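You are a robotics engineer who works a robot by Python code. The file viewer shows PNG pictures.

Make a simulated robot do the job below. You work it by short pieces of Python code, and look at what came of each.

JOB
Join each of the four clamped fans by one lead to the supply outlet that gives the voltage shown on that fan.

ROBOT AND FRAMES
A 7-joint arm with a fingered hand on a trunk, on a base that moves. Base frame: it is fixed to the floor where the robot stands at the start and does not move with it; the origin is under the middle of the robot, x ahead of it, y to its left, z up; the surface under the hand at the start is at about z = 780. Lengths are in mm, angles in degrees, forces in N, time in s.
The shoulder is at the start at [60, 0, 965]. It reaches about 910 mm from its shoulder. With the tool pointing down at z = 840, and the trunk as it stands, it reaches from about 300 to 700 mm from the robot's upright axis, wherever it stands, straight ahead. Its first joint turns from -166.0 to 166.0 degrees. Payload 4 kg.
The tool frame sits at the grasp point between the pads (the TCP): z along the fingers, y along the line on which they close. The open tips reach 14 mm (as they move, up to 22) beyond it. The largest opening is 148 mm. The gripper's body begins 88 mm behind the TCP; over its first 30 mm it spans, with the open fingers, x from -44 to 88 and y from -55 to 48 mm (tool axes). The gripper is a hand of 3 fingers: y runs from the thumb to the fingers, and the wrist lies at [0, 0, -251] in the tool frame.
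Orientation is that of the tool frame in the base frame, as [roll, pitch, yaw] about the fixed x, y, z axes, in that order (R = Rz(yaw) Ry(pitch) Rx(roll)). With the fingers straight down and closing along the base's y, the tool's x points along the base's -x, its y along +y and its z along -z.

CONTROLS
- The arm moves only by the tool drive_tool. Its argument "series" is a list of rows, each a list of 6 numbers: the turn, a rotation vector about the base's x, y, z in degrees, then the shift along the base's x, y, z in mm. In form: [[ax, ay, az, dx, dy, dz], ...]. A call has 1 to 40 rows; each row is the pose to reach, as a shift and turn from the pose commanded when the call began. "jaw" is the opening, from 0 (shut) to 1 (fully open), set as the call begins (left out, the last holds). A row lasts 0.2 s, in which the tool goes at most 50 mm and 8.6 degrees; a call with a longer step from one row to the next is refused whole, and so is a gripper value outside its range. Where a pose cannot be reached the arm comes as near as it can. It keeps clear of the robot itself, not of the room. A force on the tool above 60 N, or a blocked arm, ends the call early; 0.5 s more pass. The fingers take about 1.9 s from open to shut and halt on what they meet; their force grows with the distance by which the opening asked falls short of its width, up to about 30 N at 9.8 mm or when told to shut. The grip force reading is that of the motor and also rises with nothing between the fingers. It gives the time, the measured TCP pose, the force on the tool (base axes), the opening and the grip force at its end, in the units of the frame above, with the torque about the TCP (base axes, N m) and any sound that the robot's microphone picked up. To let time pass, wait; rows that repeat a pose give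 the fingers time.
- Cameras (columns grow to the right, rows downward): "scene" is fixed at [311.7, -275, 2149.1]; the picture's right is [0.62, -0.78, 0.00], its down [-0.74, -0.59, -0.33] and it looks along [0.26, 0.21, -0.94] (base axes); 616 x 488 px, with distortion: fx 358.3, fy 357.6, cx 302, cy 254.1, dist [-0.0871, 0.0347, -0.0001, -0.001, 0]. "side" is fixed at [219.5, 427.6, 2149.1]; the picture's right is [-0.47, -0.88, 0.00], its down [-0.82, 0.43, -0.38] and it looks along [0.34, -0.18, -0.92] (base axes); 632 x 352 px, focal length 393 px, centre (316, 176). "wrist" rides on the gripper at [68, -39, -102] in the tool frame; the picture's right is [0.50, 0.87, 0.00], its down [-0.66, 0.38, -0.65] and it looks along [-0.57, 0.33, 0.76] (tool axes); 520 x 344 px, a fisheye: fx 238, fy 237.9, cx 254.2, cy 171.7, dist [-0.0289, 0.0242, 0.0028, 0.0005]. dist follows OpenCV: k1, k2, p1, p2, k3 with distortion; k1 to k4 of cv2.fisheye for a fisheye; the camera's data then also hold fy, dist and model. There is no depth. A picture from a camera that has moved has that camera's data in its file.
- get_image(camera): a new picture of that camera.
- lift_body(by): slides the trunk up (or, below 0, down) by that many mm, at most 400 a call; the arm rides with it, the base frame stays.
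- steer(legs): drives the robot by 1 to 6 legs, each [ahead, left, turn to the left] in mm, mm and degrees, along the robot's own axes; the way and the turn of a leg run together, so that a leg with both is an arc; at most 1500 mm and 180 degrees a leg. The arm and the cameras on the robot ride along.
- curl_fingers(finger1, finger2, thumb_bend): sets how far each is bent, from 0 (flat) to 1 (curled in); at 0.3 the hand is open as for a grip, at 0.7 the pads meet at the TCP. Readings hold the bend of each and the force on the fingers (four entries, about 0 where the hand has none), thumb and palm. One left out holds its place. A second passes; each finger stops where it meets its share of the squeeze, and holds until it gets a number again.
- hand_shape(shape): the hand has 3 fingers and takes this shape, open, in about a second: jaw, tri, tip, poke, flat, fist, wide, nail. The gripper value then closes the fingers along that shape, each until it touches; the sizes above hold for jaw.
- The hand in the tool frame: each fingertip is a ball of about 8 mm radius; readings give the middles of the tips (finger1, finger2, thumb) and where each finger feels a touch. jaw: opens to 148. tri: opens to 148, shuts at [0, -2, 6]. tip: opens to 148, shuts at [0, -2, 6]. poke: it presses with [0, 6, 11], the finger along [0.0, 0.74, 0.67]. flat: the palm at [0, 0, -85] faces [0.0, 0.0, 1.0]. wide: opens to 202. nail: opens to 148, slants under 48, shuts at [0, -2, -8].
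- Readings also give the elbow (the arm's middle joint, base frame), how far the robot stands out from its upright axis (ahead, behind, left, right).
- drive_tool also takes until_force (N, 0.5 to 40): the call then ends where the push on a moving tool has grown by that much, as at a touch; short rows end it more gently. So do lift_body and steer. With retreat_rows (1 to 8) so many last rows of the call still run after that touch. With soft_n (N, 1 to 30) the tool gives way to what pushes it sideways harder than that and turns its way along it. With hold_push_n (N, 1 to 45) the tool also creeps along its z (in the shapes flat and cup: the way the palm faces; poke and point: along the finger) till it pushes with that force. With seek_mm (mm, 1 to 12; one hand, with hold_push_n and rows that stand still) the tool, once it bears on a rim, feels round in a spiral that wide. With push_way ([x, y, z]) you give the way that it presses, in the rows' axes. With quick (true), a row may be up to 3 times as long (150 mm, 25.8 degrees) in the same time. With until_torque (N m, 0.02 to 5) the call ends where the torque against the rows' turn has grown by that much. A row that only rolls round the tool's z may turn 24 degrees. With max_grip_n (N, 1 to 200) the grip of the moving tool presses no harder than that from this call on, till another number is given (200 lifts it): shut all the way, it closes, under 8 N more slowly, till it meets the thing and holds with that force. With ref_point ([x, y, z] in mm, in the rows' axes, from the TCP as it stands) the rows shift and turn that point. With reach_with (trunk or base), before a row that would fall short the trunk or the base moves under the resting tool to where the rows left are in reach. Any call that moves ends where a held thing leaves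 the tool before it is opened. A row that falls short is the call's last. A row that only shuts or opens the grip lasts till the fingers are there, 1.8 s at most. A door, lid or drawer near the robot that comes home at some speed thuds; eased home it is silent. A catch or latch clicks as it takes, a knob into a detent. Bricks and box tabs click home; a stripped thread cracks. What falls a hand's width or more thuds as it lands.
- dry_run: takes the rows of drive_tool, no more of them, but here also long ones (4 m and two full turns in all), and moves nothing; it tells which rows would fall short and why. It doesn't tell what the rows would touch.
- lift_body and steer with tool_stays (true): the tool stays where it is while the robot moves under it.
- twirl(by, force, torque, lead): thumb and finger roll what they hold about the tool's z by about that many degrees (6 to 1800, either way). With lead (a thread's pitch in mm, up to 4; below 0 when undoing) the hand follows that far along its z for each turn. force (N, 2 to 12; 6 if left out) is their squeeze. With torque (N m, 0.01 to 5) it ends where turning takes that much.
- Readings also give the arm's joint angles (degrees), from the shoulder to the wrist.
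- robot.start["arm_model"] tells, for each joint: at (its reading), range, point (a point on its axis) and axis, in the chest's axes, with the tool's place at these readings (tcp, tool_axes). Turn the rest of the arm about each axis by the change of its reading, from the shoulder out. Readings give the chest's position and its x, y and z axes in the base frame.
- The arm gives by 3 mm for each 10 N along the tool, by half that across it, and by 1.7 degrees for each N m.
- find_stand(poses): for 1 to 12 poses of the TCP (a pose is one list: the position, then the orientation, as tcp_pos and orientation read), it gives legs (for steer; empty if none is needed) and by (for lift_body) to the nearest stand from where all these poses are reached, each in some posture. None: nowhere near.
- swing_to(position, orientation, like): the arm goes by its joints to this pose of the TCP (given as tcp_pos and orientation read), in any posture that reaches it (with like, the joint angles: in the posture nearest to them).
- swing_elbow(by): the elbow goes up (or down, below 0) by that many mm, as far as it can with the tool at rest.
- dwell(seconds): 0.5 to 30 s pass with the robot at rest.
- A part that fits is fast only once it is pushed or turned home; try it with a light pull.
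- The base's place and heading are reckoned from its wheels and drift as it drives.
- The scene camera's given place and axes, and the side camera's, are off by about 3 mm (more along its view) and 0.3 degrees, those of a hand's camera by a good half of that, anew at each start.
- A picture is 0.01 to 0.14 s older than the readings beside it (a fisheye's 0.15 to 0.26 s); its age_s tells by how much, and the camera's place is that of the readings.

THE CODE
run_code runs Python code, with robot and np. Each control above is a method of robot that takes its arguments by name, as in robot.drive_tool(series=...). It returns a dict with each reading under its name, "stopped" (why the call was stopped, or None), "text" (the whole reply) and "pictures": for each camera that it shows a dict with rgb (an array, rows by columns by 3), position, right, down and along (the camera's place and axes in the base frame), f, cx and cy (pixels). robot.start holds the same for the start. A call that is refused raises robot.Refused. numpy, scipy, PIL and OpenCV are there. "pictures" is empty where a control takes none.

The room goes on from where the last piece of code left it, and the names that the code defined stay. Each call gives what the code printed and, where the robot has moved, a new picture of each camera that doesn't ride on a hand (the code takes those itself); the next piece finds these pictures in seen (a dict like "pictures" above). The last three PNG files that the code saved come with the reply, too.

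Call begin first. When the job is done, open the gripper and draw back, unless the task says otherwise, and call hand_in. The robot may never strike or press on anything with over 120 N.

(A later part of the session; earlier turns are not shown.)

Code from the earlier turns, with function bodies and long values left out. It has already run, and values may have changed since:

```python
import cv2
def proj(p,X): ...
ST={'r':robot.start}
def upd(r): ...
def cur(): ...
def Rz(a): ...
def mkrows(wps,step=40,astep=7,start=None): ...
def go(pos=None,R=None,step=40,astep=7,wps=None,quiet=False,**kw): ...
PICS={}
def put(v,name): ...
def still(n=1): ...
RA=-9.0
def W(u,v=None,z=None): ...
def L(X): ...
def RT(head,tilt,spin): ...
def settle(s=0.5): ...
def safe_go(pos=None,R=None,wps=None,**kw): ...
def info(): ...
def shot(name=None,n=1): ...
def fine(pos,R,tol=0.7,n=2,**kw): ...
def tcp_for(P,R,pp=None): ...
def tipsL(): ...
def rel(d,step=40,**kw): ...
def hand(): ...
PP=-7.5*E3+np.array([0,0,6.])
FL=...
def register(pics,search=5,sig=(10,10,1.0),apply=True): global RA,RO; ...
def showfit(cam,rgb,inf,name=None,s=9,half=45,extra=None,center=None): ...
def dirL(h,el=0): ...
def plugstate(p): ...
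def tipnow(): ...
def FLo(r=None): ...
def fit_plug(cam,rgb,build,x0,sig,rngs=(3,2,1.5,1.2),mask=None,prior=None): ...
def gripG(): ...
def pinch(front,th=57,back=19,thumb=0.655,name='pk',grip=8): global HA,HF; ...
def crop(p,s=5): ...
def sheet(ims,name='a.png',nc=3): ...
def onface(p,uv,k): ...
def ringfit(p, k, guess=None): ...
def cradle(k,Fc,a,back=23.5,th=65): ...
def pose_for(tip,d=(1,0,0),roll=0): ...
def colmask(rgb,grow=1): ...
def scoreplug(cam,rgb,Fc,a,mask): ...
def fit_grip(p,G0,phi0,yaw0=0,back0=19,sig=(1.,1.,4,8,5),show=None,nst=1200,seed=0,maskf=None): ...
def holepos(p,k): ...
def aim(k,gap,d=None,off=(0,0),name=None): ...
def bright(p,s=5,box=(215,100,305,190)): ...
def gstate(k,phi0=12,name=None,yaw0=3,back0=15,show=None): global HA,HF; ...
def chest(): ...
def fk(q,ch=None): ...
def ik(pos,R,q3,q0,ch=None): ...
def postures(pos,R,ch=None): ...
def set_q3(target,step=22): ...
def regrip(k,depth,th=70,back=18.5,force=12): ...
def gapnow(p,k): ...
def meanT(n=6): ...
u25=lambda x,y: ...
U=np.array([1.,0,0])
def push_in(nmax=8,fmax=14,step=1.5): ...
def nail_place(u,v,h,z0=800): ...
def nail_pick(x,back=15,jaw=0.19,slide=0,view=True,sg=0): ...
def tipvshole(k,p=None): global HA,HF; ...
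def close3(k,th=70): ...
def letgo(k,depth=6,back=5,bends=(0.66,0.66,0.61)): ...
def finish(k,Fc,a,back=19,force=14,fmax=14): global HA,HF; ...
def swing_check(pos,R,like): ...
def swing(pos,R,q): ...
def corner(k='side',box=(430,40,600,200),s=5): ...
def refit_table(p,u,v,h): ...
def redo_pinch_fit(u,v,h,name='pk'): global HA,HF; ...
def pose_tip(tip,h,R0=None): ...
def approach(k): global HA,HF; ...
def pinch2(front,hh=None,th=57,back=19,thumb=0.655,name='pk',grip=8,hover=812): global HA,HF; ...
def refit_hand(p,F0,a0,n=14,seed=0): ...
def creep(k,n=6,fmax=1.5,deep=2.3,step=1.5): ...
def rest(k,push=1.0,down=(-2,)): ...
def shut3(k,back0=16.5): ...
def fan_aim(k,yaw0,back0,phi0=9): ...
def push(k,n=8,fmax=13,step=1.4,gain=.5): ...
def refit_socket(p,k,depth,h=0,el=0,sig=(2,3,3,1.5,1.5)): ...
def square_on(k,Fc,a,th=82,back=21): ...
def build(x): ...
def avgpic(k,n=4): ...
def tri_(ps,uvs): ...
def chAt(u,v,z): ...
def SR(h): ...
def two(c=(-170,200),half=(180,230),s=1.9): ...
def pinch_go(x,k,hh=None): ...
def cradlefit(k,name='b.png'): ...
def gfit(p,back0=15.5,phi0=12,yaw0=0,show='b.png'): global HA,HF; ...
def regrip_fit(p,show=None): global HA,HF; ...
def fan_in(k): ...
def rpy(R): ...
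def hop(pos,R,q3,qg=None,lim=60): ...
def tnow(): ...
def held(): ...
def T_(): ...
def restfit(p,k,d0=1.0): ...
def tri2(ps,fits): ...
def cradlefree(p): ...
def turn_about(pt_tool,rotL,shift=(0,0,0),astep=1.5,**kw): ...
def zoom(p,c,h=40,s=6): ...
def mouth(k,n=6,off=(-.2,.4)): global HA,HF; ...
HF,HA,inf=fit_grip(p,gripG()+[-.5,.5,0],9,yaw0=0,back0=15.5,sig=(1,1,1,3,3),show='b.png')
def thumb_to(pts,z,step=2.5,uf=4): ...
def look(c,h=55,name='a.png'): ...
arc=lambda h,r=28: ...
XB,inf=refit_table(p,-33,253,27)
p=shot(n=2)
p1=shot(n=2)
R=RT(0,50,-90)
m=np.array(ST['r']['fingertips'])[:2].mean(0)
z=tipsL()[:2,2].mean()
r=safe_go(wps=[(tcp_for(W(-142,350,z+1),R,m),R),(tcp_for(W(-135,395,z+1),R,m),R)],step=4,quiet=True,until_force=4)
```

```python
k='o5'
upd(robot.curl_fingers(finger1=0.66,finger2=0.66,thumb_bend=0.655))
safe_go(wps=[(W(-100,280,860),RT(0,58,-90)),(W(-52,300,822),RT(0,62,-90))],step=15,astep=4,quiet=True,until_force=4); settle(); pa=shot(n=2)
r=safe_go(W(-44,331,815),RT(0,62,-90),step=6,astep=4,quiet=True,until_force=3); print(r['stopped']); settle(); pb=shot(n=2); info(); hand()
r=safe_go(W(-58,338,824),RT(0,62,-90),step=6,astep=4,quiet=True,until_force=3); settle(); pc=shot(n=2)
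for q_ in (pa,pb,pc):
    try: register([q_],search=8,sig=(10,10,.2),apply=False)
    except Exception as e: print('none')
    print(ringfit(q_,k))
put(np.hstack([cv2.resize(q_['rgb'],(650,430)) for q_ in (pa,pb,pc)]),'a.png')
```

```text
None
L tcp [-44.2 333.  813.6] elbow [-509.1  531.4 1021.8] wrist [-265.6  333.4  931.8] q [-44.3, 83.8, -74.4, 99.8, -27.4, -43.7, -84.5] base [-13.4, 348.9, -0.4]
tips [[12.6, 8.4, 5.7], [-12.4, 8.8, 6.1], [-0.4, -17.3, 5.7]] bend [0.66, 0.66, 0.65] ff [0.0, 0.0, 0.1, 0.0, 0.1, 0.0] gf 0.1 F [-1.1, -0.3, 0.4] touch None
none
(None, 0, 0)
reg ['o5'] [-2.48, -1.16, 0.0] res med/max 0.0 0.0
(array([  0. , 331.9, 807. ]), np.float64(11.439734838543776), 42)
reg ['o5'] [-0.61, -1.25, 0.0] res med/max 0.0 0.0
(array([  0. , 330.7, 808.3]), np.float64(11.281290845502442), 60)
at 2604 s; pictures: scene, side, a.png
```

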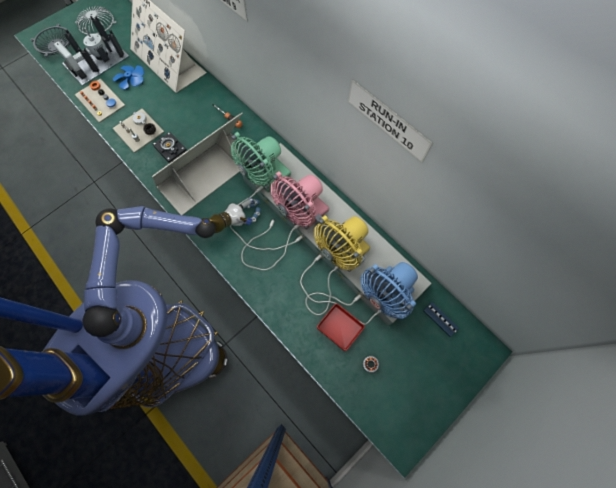

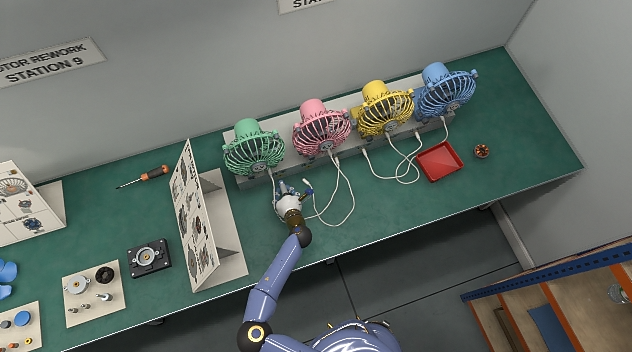

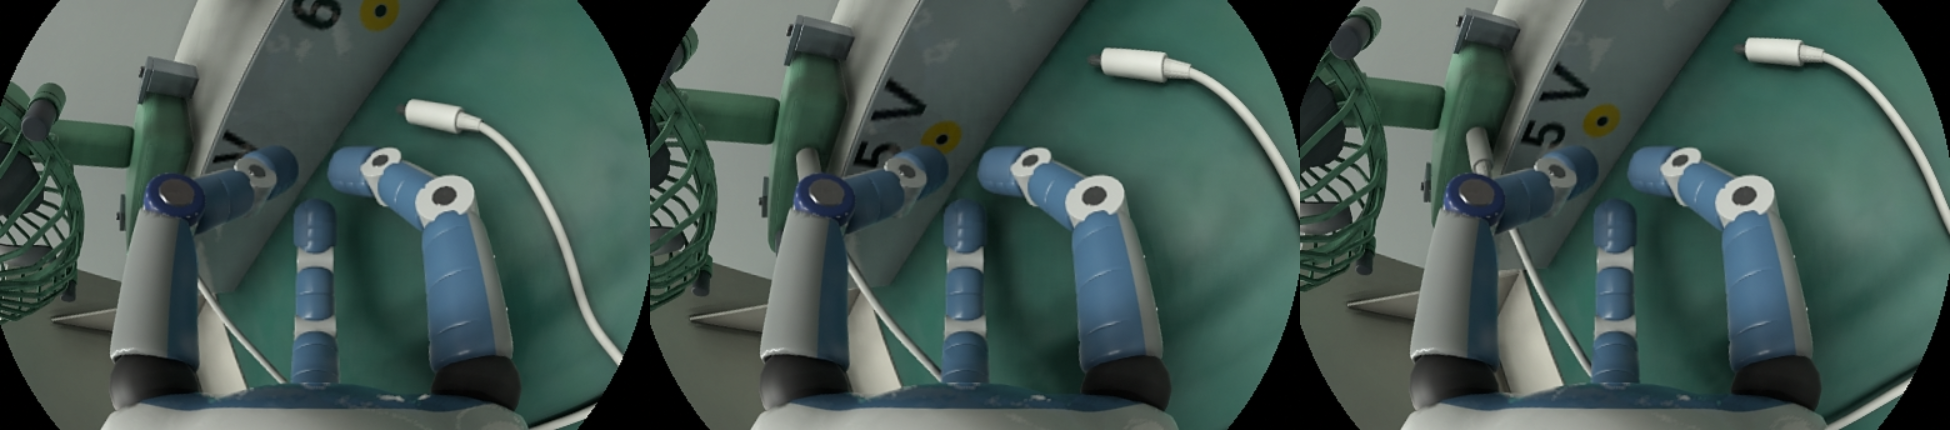

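```python
ps=[pb,pc]
for P in [(-50,333,815),(-46,334,812),(-54,332,812),(-48,332,818)]:
    go(W(*P),RT(0,62,-90),step=6,quiet=True); settle(); ps.append(shot(n=2))
register(ps,search=8,sig=(10,10,.05)); print([np.round(ringfit(q_,k)[0],1).tolist() for q_ in ps])
upd(robot.curl_fingers(finger1=0.625,finger2=0.625,thumb_bend=0.655))
x=XB.copy(); R=RT(x[2],57,-90); C=np.array([x[0],x[1],0])-30*dirL(x[2])
r=safe_go(wps=[(W(-62,290,828),RT(8,60,-90)),(tcp_for(W(C+[0,0,815]),R),R),(tcp_for(W(C+[0,0,803]),R),R)],step=8,astep=4,quiet=True,until_force=4); print(r['stopped']); settle(); info()
p=shot(n=2); XB,inf=refit_table(p,*x); put(np.hstack([showfit(p,p['rgb'],inf,s=6)[:540],cv2.resize(p['rgb'],(816,540))]),'a.png')
```

```text
reg ['o5', 'o5', 'o5', 'o5', 'o5', 'o5'] [-1.66, -1.62, 0.0] res med/max 0.38 1.3
[[0.0, 332.6, 808.3], [0.0, 331.5, 809.5], [0.0, 332.4, 808.2], [0.0, 331.5, 808.7], [0.0, 331.5, 808.9], [0.0, 331.6, 809.5]]
None
L tcp [-64.3 236.3 808.9] elbow [-420.7  402.7 1013.4] wrist [-249.9  136.5  945.2] q [-18.4, 85.0, -77.5, 91.8, -37.2, -85.1, -102.0] base [-13.4, 348.9, -0.4]
refit [-35.9 251.9  29. ] 61 0.21
at 2615 s; pictures: scene, side, a.png
```

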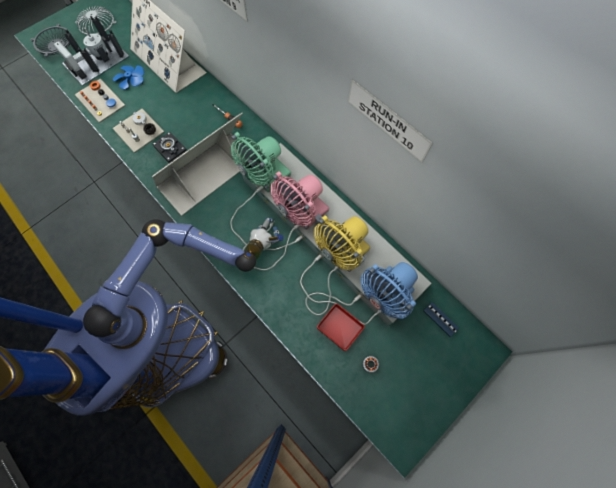

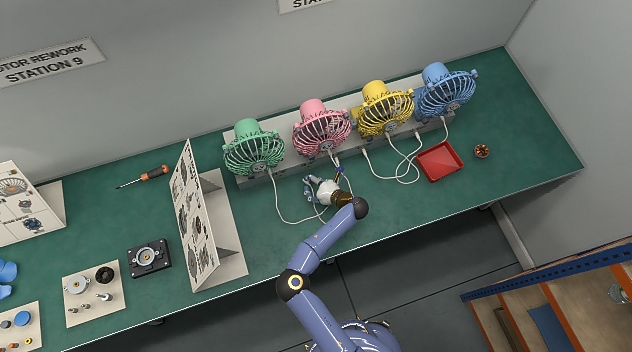

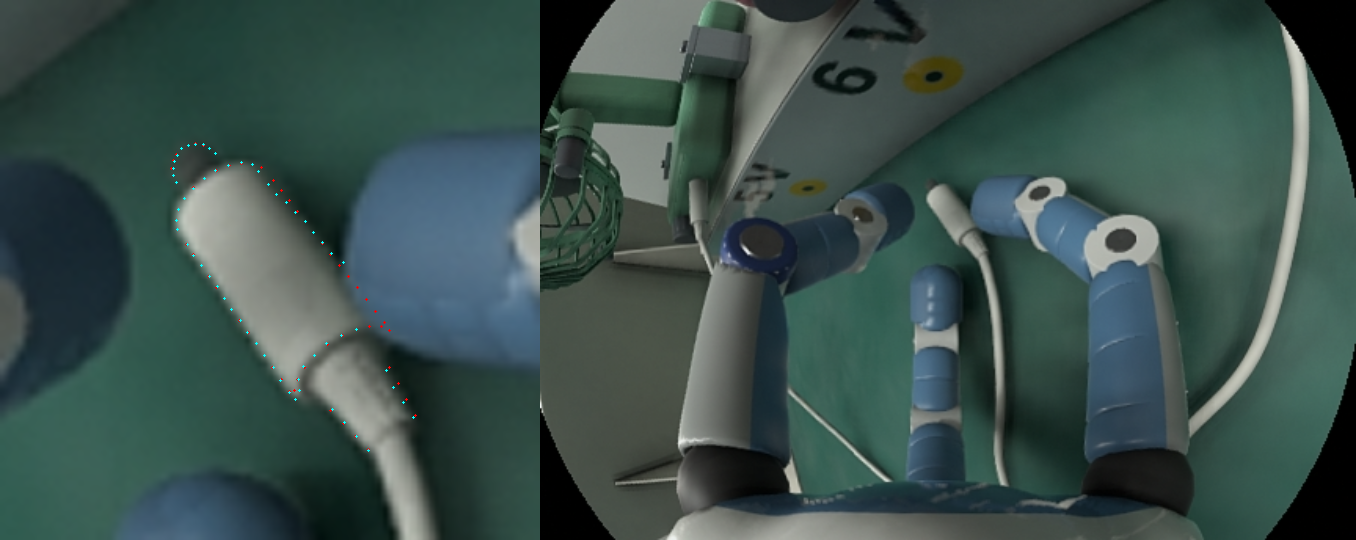

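```python
pinch2(tuple(XB)); print('t',T_())
t,a=plugstate(PICS['pk2'])
if held() and abs(a[2])<0.3:
    T2,R2=pose_tip((-13,FL[k][1],808.5),0)
    safe_go(T2,R2,step=14,astep=6.5,quiet=True); settle(); hand(); print('t',T_())
    im,t,f,h=tipvshole(k); put(im,'b.png')
    if held(): ok=mouth(k,off=(-.5,.5)); print('OK',ok,T_()); hand()
```

```text
table fit: front [-35.1, 252.8, 28.8] 59 0.18
corr [1.3 0.1 0. ]
tips [[20.0, 10.7, 6.2], [-20.3, 11.1, 6.5], [0.8, -18.5, 6.5]] bend [0.62, 0.62, 0.65] ff [1.6, 2.0, 0.0, 0.1, 0.0, 0.0] gf 2.1 F [0.5, 0.0, 4.3] touch [[23.0, 18.8, 11.2], [-23.6, 18.3, 11.0], None]
tips [[12.6, 7.2, 7.0], [-11.4, 7.2, 7.3], [-0.2, -17.1, 5.6]] bend [0.66, 0.67, 0.65] ff [3.9, 3.3, 0.1, 0.0, 0.0, 0.0] gf 3.6 F [-0.5, 0.7, 2.6] touch [[8.8, 10.1, 9.4], [-7.5, 9.7, 9.1], None]
[-45.6 233.5 788.1 -57.  254.6 788. ]
refit [-35.3 252.5  28.4] 46 0.17
tips [[11.9, 8.9, 7.0], [-12.1, 8.1, 7.7], [-0.2, -17.1, 5.6]] bend [0.66, 0.66, 0.65] ff [2.5, 2.4, 0.0, 0.0, 0.0, 0.0] gf 2.6 F [-0.2, 0.0, -1.1] touch [[5.7, 11.0, 7.2], [-6.4, 10.0, 7.9], None]
hand fit [0.4, 1.6, -0.0, 3.9, -1.6] 46 0.18 F [ 1.7  1.9 24.2] a [0.039, -0.493, 0.869]
(array([-31.2, 252.5, 803.6]), array([ 0.9,  0.5, -0.1]))
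t 2629.0
tips [[11.9, 8.9, 7.0], [-12.1, 8.1, 7.7], [-0.2, -17.1, 5.6]] bend [0.66, 0.66, 0.65] ff [2.4, 2.4, 0.0, 0.0, 0.1, 0.0] gf 2.4 F [-0.3, -0.5, 0.1] touch [[6.1, 10.5, 6.8], [-6.5, 9.3, 8.2], None]
t 2631.5
hand fit [-0.1, 0.6, 0.2, 2.0, 1.8] 45 0.18 F [ 1.1  3.  24.6] a [0.008, -0.463, 0.886]
   tip [-13.2 333.5 807.6] dir [99.4  3.8 -9.9] tip on face [  0.  344.1 792.3] hole [  0.  331.2 808.7] F [-0.1 -0.1  0. ]
tip [-13.2 333.5 807.6] dir [99.4  3.8 -9.9] hole [  0.  331.2 808.7] move [ 6.7 -2.8  1.6] rot [ 0.  -5.7 -2.2]
hand fit [-0.1, 0.1, 0.2, 0.2, 0.5] 44 0.21 F [ 0.9  3.1 24.9] a [-0.001, -0.46, 0.888]
   tip [ -6.1 330.3 810.4] dir [100.    0.3  -0.2] tip on face [  0.  334.3 804.8] hole [  0.  331.  809.4] F [-0.2  0.1  0.3]
hand fit [-0.2, 1.0, -0.2, 0.0, -1.6] 44 0.25 F [ 1.1  4.1 24.7] a [0.028, -0.459, 0.888]
   tip [ -4.4 332.  808. ] dir [100.   -2.6  -0.3] tip on face [  0.  334.9 803.9] hole [  0.  332.6 807.9] F [-0.1 -0.3  0.1]
t 2634.5 dep -4.4 along -3.5 across -0.4
tip [ -2.  332.2 809.6] F [-0.5  0.  -0. ] tips [ 11.3   9.6   7.8 -10.8   9.    6.3  -0.2 -17.1   5.6] ff [2.  1.9 0. ]  
hand fit [0.6, 0.3, 0.4, 0.3, -3.1] 35 0.29 F [ 2.6  4.6 25. ] a [0.082, -0.454, 0.887]
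   tip [ -1.7 329.2 808.7] dir [99.7 -8.  -0.7] tip on face [  0.  330.3 807.1] hole [  0.  332.1 808.7] F [-0.5  0.  -0. ]
t 2635.9 dep -1.7 along -0.2 across -2.4
tip [ -0.  329.2 808.2] F [-0.3 -0.2  0. ] tips [  8.    5.    5.3  -8.2   4.9   6.8  -0.2 -17.1   5.6] ff [0.  0.1 0. ]  
hand fit [-0.3, -1.0, 0.3, 0.3, 2.1] 17 0.28 F [ 1.6  3.7 25.4] a [0.045, -0.45, 0.892]
   tip [  0.2 330.3 808.9] dir [99.9 -4.4 -1.2] tip on face [ -0.  330.2 809.1] hole [  0.  332.  807.1] F [-0.3 -0.2  0. ]
t 2637.4 dep 0.2 along 2.1 across -0.3
OK False 2637.4
tips [[8.0, 5.0, 5.3], [-8.2, 4.9, 6.8], [-0.2, -17.1, 5.6]] bend [0.69, 0.69, 0.65] ff [0.0, 0.1, 0.1, 0.0, 0.0, 0.1] gf 0.0 F [-0.8, -0.5, 0.7] touch None
at 2637 s; pictures: scene, side, b.png, a.png
```

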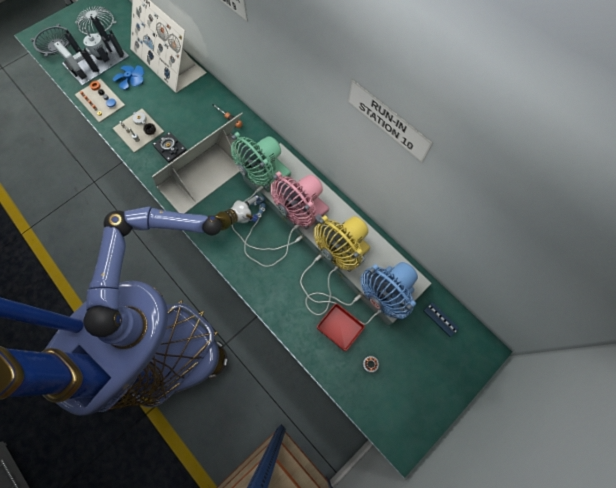

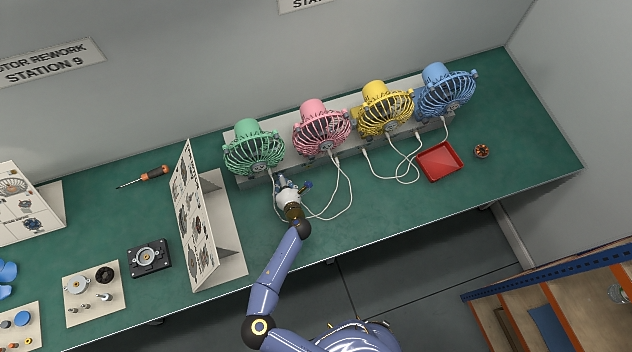

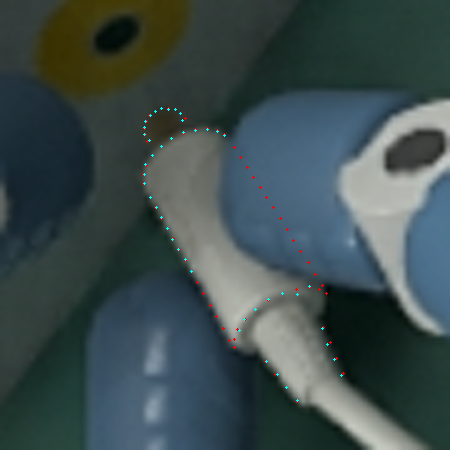

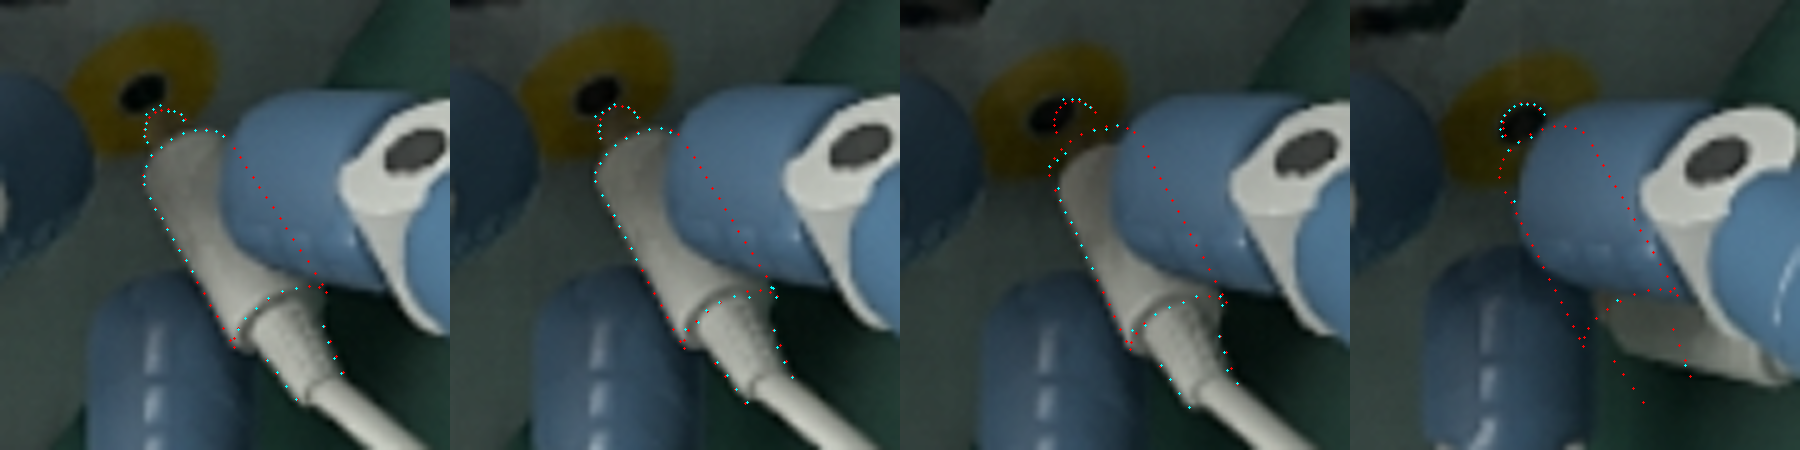

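```python
upd(robot.curl_fingers(finger1=0.625,finger2=0.625)); rel([-10,0,6],step=4,quiet=True); rel([-32,-10,0],step=8,quiet=True); info()
p=look((-45,325),55)
```

```text
L tcp [-71.4 322.1 829.5] elbow [-517.8  544.1 1018.5] wrist [-294.1  321.6  945.4] q [-47.7, 83.7, -78.1, 108.1, -27.2, -49.7, -84.2] base [-13.4, 348.9, -0.4]
at 2642 s; pictures: scene, side, a.png
```

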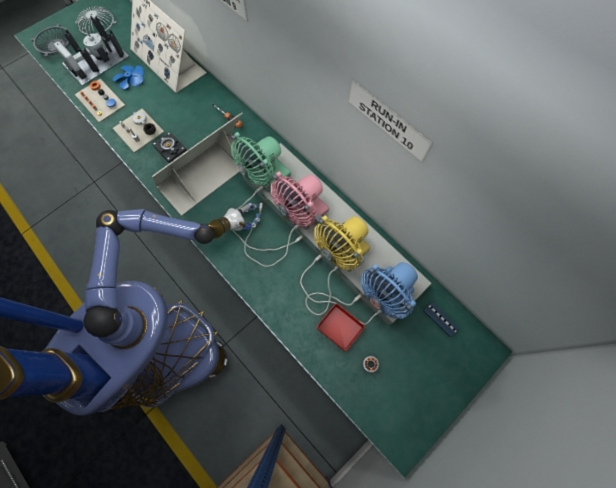

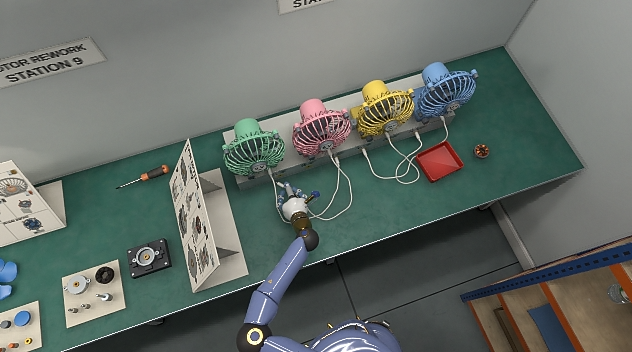

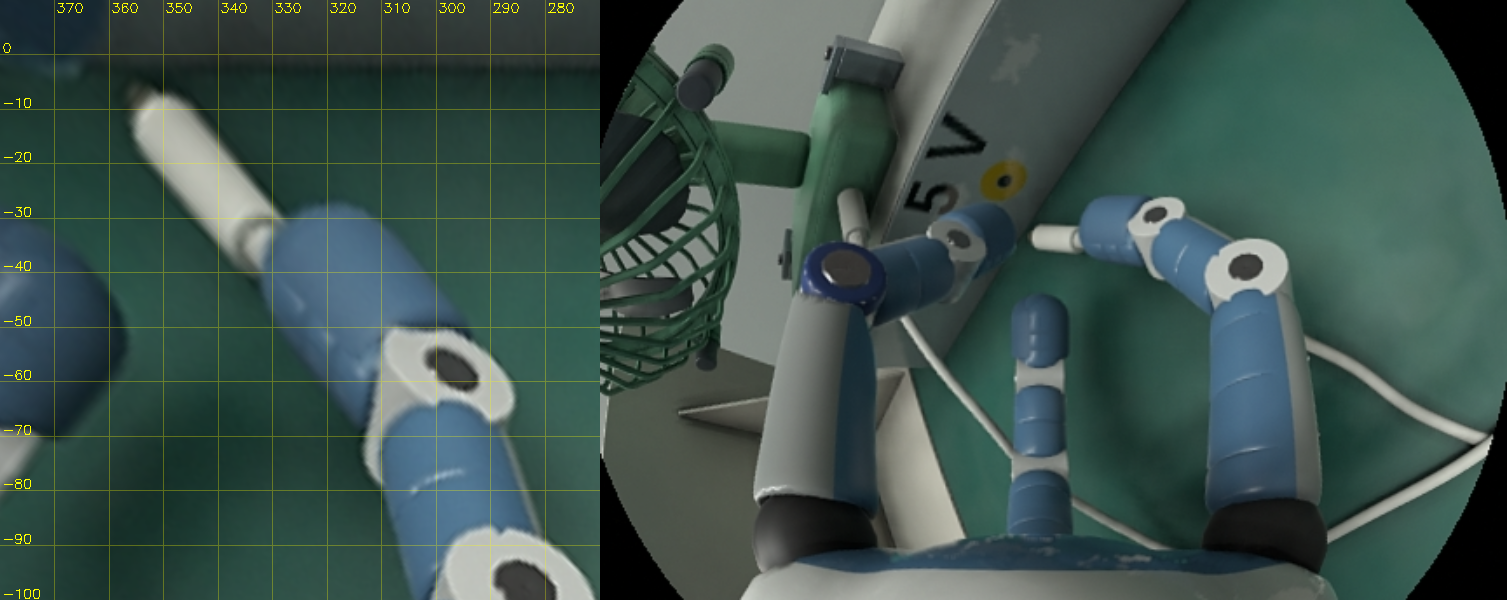

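```python
R=RT(25,57,-90); upd(robot.curl_fingers(finger1=0.635,finger2=0.635,thumb_bend=0.655))
safe_go(tcp_for(W(-75,300,803),R),R,step=8,astep=4,quiet=True,until_force=4); info()
p=look((-55,315),55)
```

```text
L tcp [-75.2 298.8 810.4] elbow [-450.5  470.7 1007. ] wrist [-265.8  208.9  946.7] q [-30.5, 85.1, -79.6, 100.2, -35.0, -80.7, -97.0] base [-13.4, 348.9, -0.4]
at 2645 s; pictures: scene, side, a.png
```

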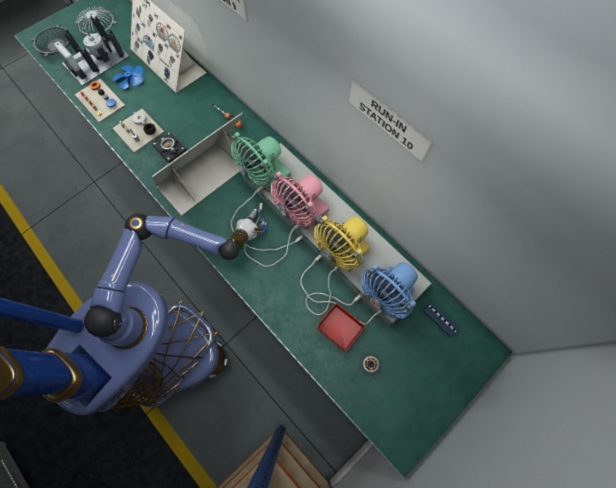

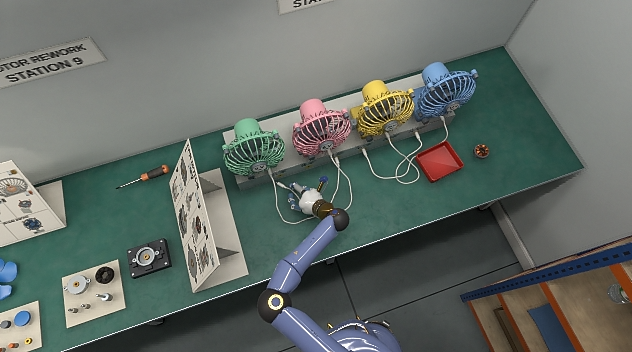

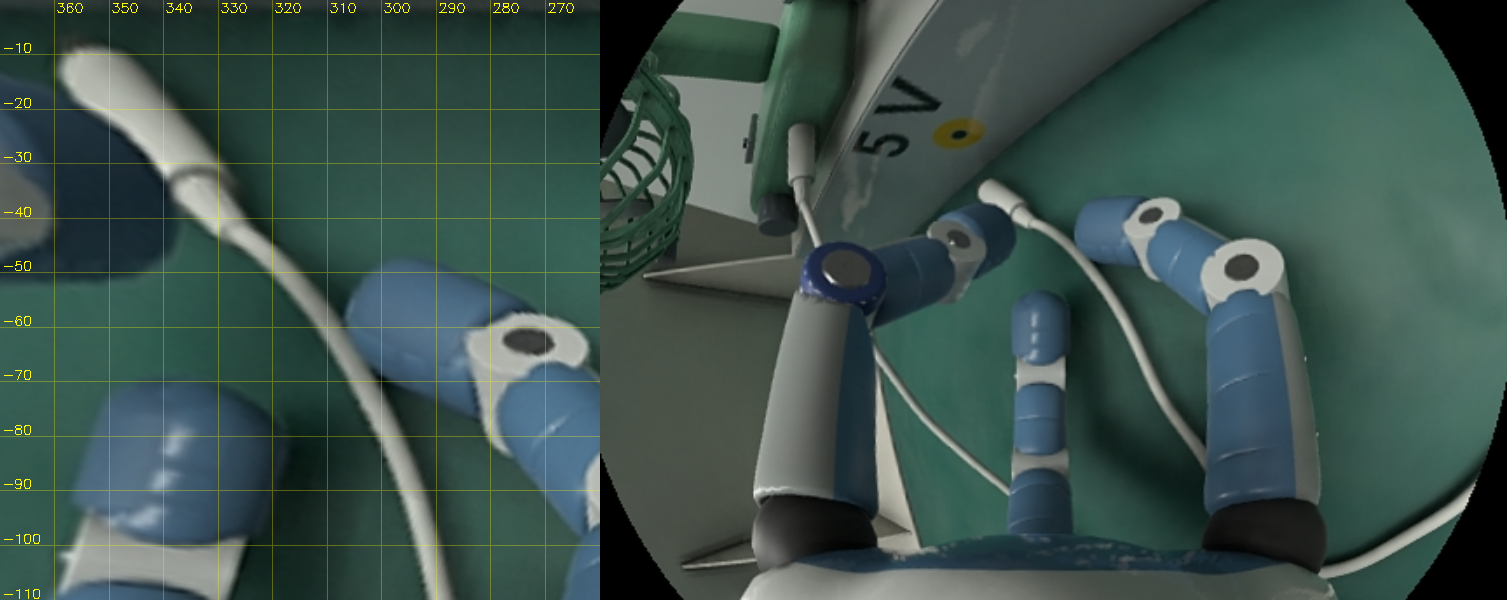

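```python
R=RT(28,57,-90); T=tcp_for(W(-60,308.5,797),R); go(T,R,step=6,quiet=True); fine(T,R)
r=rel([0,0,-12],step=1,until_force=2,quiet=True); print(tipsL()[:2].ravel())
for b,dz in [(0.66,-2),(0.68,-2)]:
    upd(robot.curl_fingers(finger1=b,finger2=b)); rel([0,0,dz],quiet=True)
upd(robot.curl_fingers(finger1=0.71,finger2=0.71))
r=rel([0,0,-7],step=1,until_force=2.5,quiet=True); hand(); print(tipsL()[:2].ravel(),FLo())
pp,R0=cur(); c=L(pp+R0@PP)
for i in range(3):
    R=RT(-12,57,-90); r=go(tcp_for(W(-97,322,c[2]),R),R,step=4,astep=3,quiet=True); print(r['stopped'],tipsL()[:2].ravel(),FLo())
    if np.linalg.norm(tipsL()[:2].mean(0)[:2]-[-97,322])<8: break
p=look((-55,325),55)
```

```text
[-54.6 292.8 788.7 -71.1 323.6 789.8]
tips [[7.3, 3.1, 6.2], [-6.7, 3.2, 5.9], [1.3, -17.2, 5.7]] bend [0.7, 0.7, 0.65] ff [0.7, 0.9, 0.1, 0.0, 0.0, 0.0] gf 0.7 F [-0.1, -0.2, 1.3] touch [[9.6, 10.5, 10.8], [-10.7, 10.7, 11.0], None]
[-55.4 302.4 788.7 -62.3 314.6 788.6] [-0.1 -0.2  1.3]
stopped in row 4: the held thing left the tool; the commanded pose is now the measured one [-60.5 304.3 789.4 -67.3 319.2 789.6] [-0.6  0.2 -0.1]
None [-96.  312.6 788.6 -92.7 327.2 788.4] [-0.2 -0.  -0.2]
at 2659 s; pictures: scene, side, a.png
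```

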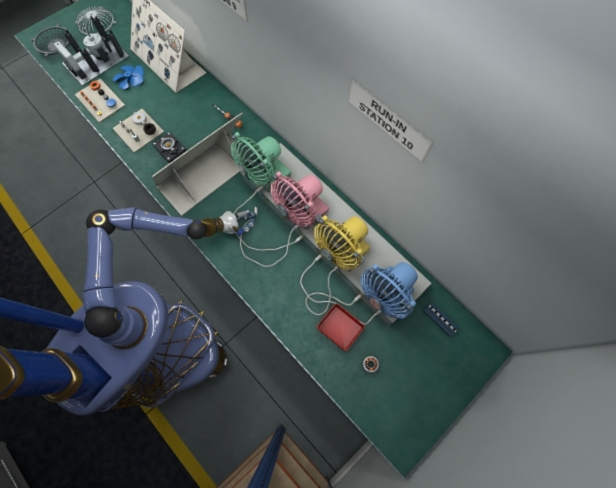

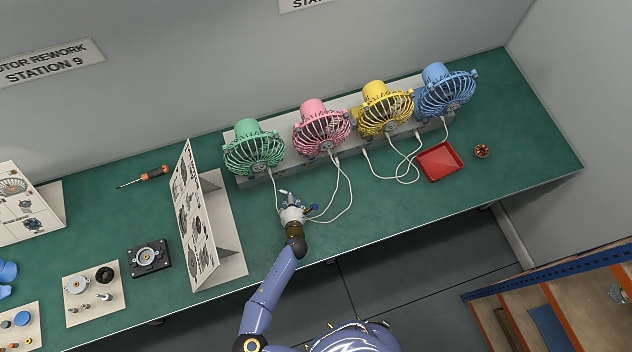

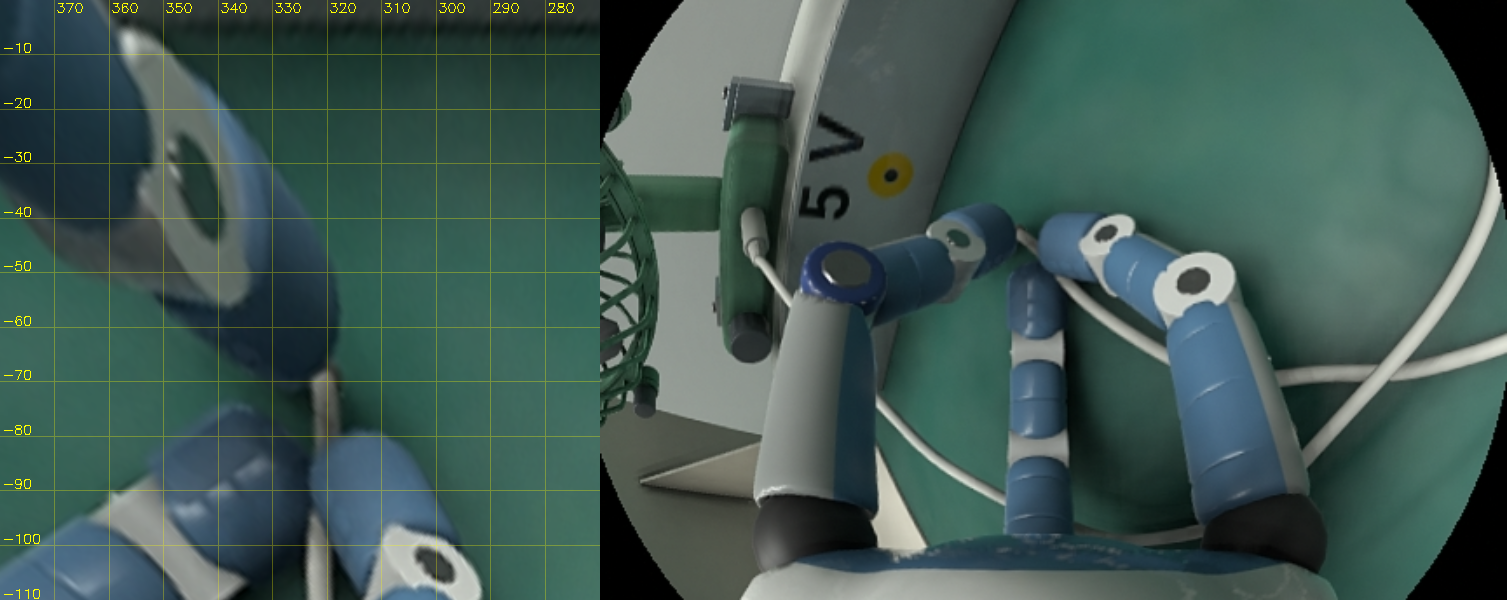

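```python
rel([0,0,5],step=2,quiet=True); upd(robot.curl_fingers(finger1=0.625,finger2=0.625)); rel([0,0,12],step=6,quiet=True)
R=RT(20,57,-90); safe_go(tcp_for(W(-85,318,808),R),R,step=8,astep=4,quiet=True,until_force=4)
p=look((-55,325),55)
```

```text
at 2664 s; pictures: scene, side, a.png
```

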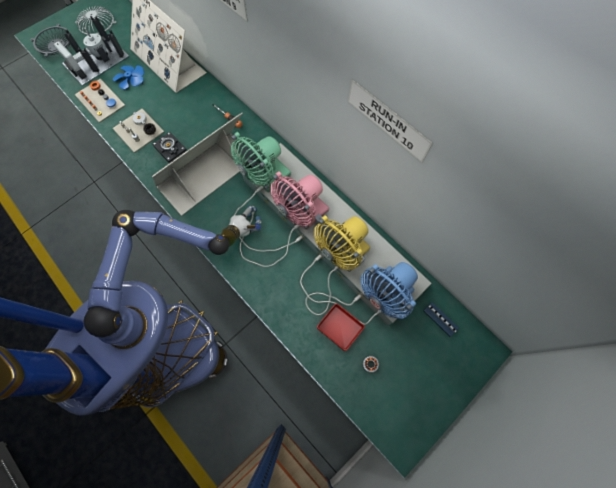

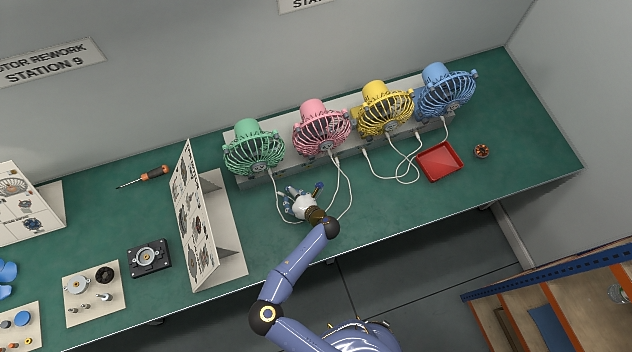

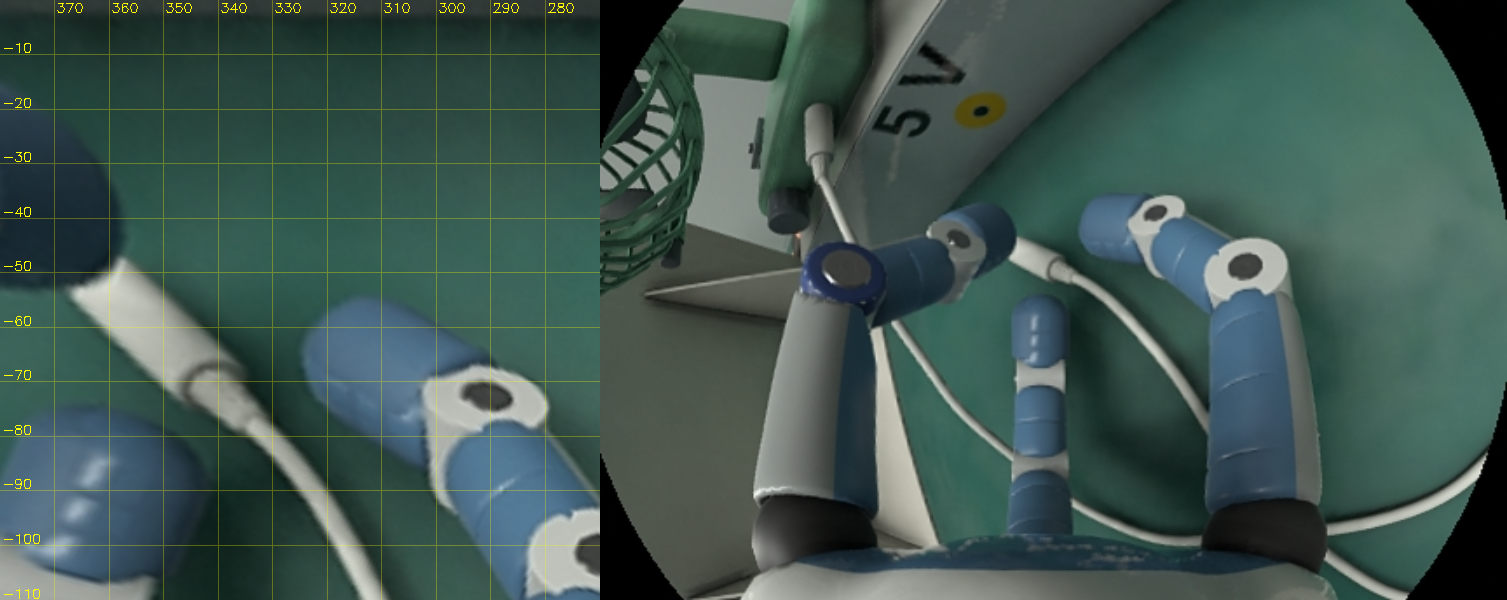

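```python
def quick(x,k,grip=6,back=19,off=(-.3,.5),hh=None):
    global HF,HA
    u,v,h=x; hh=h if hh is None else hh; R=RT(hh,57,-90); C=np.array([u,v,0])-back*dirL(h)
    upd(robot.drive_tool(series=still(1),max_grip_n=grip)); upd(robot.curl_fingers(finger1=0.625,finger2=0.625,thumb_bend=0.655))
    safe_go(tcp_for(W(C+[0,0,808]),R),R,step=8,astep=4,quiet=True)
    T=tcp_for(W(C+[0,0,799]),R); go(T,R,step=8,quiet=True); fine(T,R); settle()
    p=shot(n=2); x,inf=refit_table(p,u,v,h); assert inf['n']>=30
    C2=np.array([x[0],x[1],0])-back*dirL(x[2]); d=C2-L(p['tcp']+p['Rt']@PP); d[2]=0; print('corr',d)
    if .7<np.linalg.norm(d)<6: rel(d,quiet=True)
    yw=np.radians(hh-x[2]); HA=np.array([np.sin(yw)*.6,-.47,.88]); HA/=np.linalg.norm(HA); HF=np.array([0,1.,25])+[19*HA[0],0,0]
    R2=RT(np.degrees(yw)*.6,62,-90); T2=W(-8,FL[k][1],809.3)-R2@(HF+9.5*HA)
    assert 'every row' in robot.dry_run(series=mkrows([(T2,R2)],14,7))['text']
    rel([0,0,-15],step=1,until_force=2,quiet=True)
    for b,dz in [(0.65,-2),(0.665,-1.5)]:
        upd(robot.curl_fingers(finger1=b,finger2=b)); rel([0,0,dz],quiet=True)
    upd(robot.curl_fingers(finger1=0.69,finger2=0.69)); t0=T_(); hand()
    p0,R0=cur(); a=Rz(RA)@dirL(x[2])
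    rows=mkrows([(p0+[0,0,3]-.5*a,R0),(p0+[0,0,10]-2*a,R0),(T2,R2)],14,7)
    upd(robot.drive_tool(series=rows+[rows[-1]])); hand(); ims=[]
    def see():
        im,t,f,h=tipvshole(k,shot()); ims.append(im); e=(f-h)[1:]
        print('  t',round(T_()-t0,1),'y',round(HF[1]+19*HA[1]*-1-7.5,1),'along',round(-(e@[.58,-.81])/1.29,1),'across',round(e@[.81,.58],1),ST['r']['finger forces'][:2]); return t,f,h
    def mv(d,rot=(0,0,0)):
        p,R=cur(); ref=R@(HF+9.5*HA); row=[float(z) for z in np.r_[Rz(RA)@np.array(rot,float),Rz(RA)@np.array(d,float)]]
        upd(robot.drive_tool(series=[[z/2 for z in row],row,row],ref_point=[float(z) for z in ref]))
    state='lost'
    if held():
        t,f,h=see(); a=plugstate(dict(tcp=cur()[0],Rt=cur()[1]))[1]; rot=np.degrees(np.cross(a,U))
        mv(h+[-2.8,off[0],off[1]]-t,rot if np.linalg.norm(rot)>3 else (0,0,0))
        t,f,h=see()
        if held():
            d=h+[0.3,off[0],off[1]]-t
            if np.linalg.norm(d[1:])>1.6: mv([0,d[1],d[2]]); t,f,h=see(); d=h+[0.3,off[0],off[1]]-t
            mv(d)
            for i in range(3):
                t,f,h=see(); state='in'
                if not held() or -FLo()[0]>1.5 or t[0]>2.3: break
                mv([1.3,0,0])
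    put(np.hstack(ims[-4:]),'a.png'); hand(); return state
x,inf=refit_table(p,-52,360,45)
print(quick(x,k))
```

```text
refit [-54.2 357.3  46.4] 51 0.21
refit [-53.9 357.9  46.1] 63 0.27
corr [0.5 1.1 0. ]
tips [[11.4, 7.4, 8.1], [-12.1, 7.4, 8.2], [-0.3, -16.8, 5.9]] bend [0.66, 0.66, 0.65] ff [2.3, 2.8, 0.0, 0.0, 0.0, 0.0] gf 2.4 F [-0.5, -0.5, 2.2] touch [[6.9, 7.6, 8.9], [-8.6, 9.5, 9.0], None]
tips [[11.4, 7.4, 8.1], [-11.1, 9.0, 7.5], [-0.3, -16.8, 5.9]] bend [0.66, 0.66, 0.65] ff [1.8, 1.7, 0.0, 0.0, 0.1, 0.0] gf 1.5 F [-1.2, -0.3, -1.3] touch [[6.2, 9.2, 8.7], [-4.8, 9.5, 9.3], None]
hand fit [1.4, 1.1, 0.4, -3.0, 0.1] 40 0.22 F [ 1.4  1.4 25. ] a [0.002, -0.517, 0.856]
   tip [ -8.1 333.6 808.6] dir [99.9  0.1  5.4] tip on face [  0.  338.8 801.2] hole [  0.  331.1 808.8] F [-1.1 -0.5 -1.3]
  t 2.3 y 3.7 along -8.2 across 1.9 [1.8, 1.7]
hand fit [0.1, 0.1, -0.1, -0.2, 0.5] 41 0.21 F [ 1.4  1.5 24.9] a [-0.008, -0.52, 0.854]
   tip [ -1.9 329.8 809.4] dir [100.    0.5   0.7] tip on face [  0.  331.1 807.5] hole [  0.  330.7 811.1] F [-1.7 -0.4  0.3]
  t 3.1 y 3.8 along -2.5 across -1.7 [1.9, 1.9]
hand fit [-0.1, 0.6, -0.2, 3.6, 1.3] 40 0.21 F [ 1.   3.  25.2] a [-0.03, -0.465, 0.885]
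   tip [ -1.5 330.1 808.4] dir [99.8  2.7 -5.5] tip on face [  0.  331.2 806.9] hole [  0.  331.1 809.8] F [-0.2  0.4  0.3]
  t 3.8 y 4.3 along -1.8 across -1.7 [1.8, 1.8]
hand fit [-0.2, -0.2, -0.0, -2.7, -3.1] 43 0.27 F [ 1.6  2.1 24.8] a [0.025, -0.507, 0.862]
   tip [ -1.8 329.5 813. ] dir [100.   -2.8  -0.8] tip on face [  0.  330.7 811.2] hole [  0.  332.7 809.1] F [-1.2  1.7 -0.3]
  t 4.5 y 4.2 along 2.2 across -0.4 [2.0, 1.7]
hand fit [-0.0, 0.8, -0.3, 1.3, -1.1] 42 0.27 F [ 1.9  3.2 24.7] a [0.043, -0.487, 0.873]
   tip [ -1.  328.5 811.4] dir [99.8 -4.6 -3.1] tip on face [  0.  329.2 810.3] hole [  0.  331.6 807.7] F [-1.5  0.2 -0.1]
  t 5.2 y 4.9 along 2.7 across -0.4 [2.0, 1.7]
tips [[11.4, 7.4, 8.1], [-11.1, 9.0, 7.5], [-0.3, -16.8, 5.9]] bend [0.66, 0.66, 0.65] ff [2.0, 1.7, 0.1, 0.1, 0.0, 0.0] gf 2.1 F [-1.5, 0.4, -0.1] touch [[5.8, 10.0, 8.9], [-5.0, 9.6, 8.7], None]
in
at 2682 s; pictures: scene, side, a.png
```

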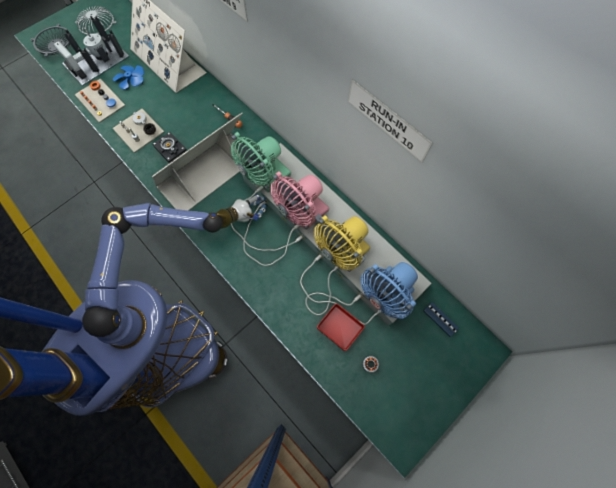

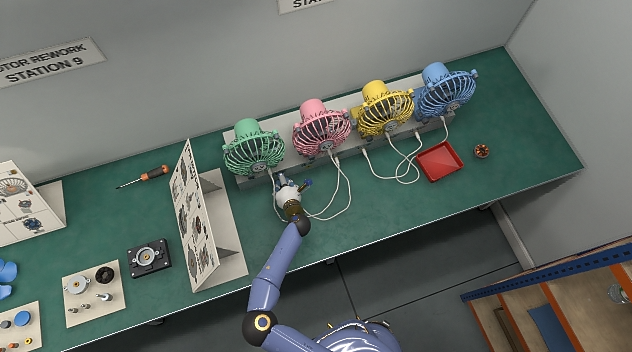

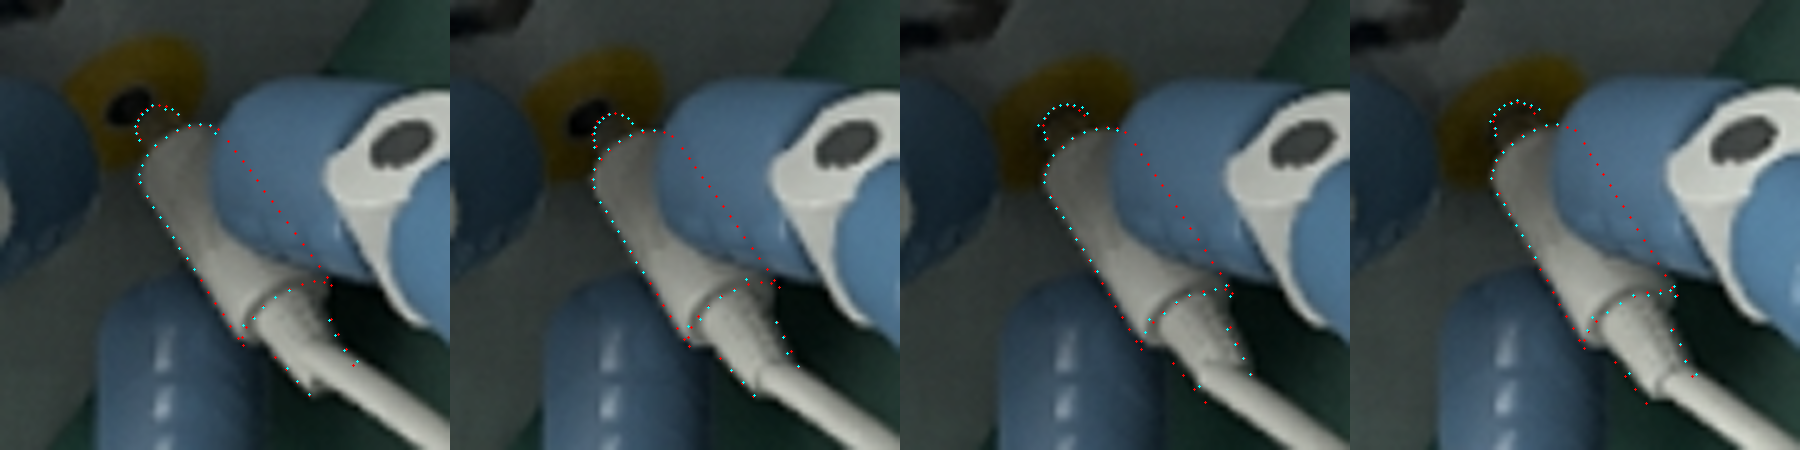

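```python
im,t,f,h=tipvshole(k,shot()); e=(f-h)[1:]; al=-(e@[.58,-.81])/1.29; ac=e@[.81,.58]; print(al,ac,held()); put(im,'b.png')
if held() and abs(ac)<1.6 and al>0:
    Fc,a,x=rest(k,push=0.7,down=(-2,)); print(Fc,a)
```

```text
hand fit [0.1, 0.1, 0.1, -0.6, 0.8] 43 0.22 F [ 1.8  3.1 24.7] a [0.029, -0.497, 0.867]
   tip [ -1.  328.8 811.5] dir [99.9 -3.2 -2. ] tip on face [  0.  329.5 810.5] hole [  0.  331.7 807.7] F [-1.5  0.2 -0.1]
2.717267508218691 -0.18028626341083076 True
tip [ -0.2 329.7 810. ] F [-1.8 -0.3  0.2] tips [ 11.4   7.4   8.1 -11.1   9.    7.5  -0.3 -16.8   5.9] ff [2.1 1.5 0.1]  
tip [ -1.1 329.6 809.2] F [-2.1 -0.6  0.3] tips [ 11.4   7.4   8.1 -11.1   9.    7.5  -0.3 -16.8   5.9] ff [2.  1.5 0. ]  
tips [[20.2, 10.5, 6.3], [-20.0, 12.0, 6.1], [1.1, -17.6, 5.8]] bend [0.62, 0.61, 0.65] ff [0.0, 0.0, 0.1, 0.1, 0.0, 0.1] gf 0.1 F [0.8, 0.5, -0.2] touch None
rest depth,head,elev,dv,dz [ 2.7 11.4 26.6  0.1  0.2] 46 0.27
[ -5.6 330.3 804.5] [0.9 0.2 0.4]
at 2688 s; pictures: scene, side, b.png, a.png
```

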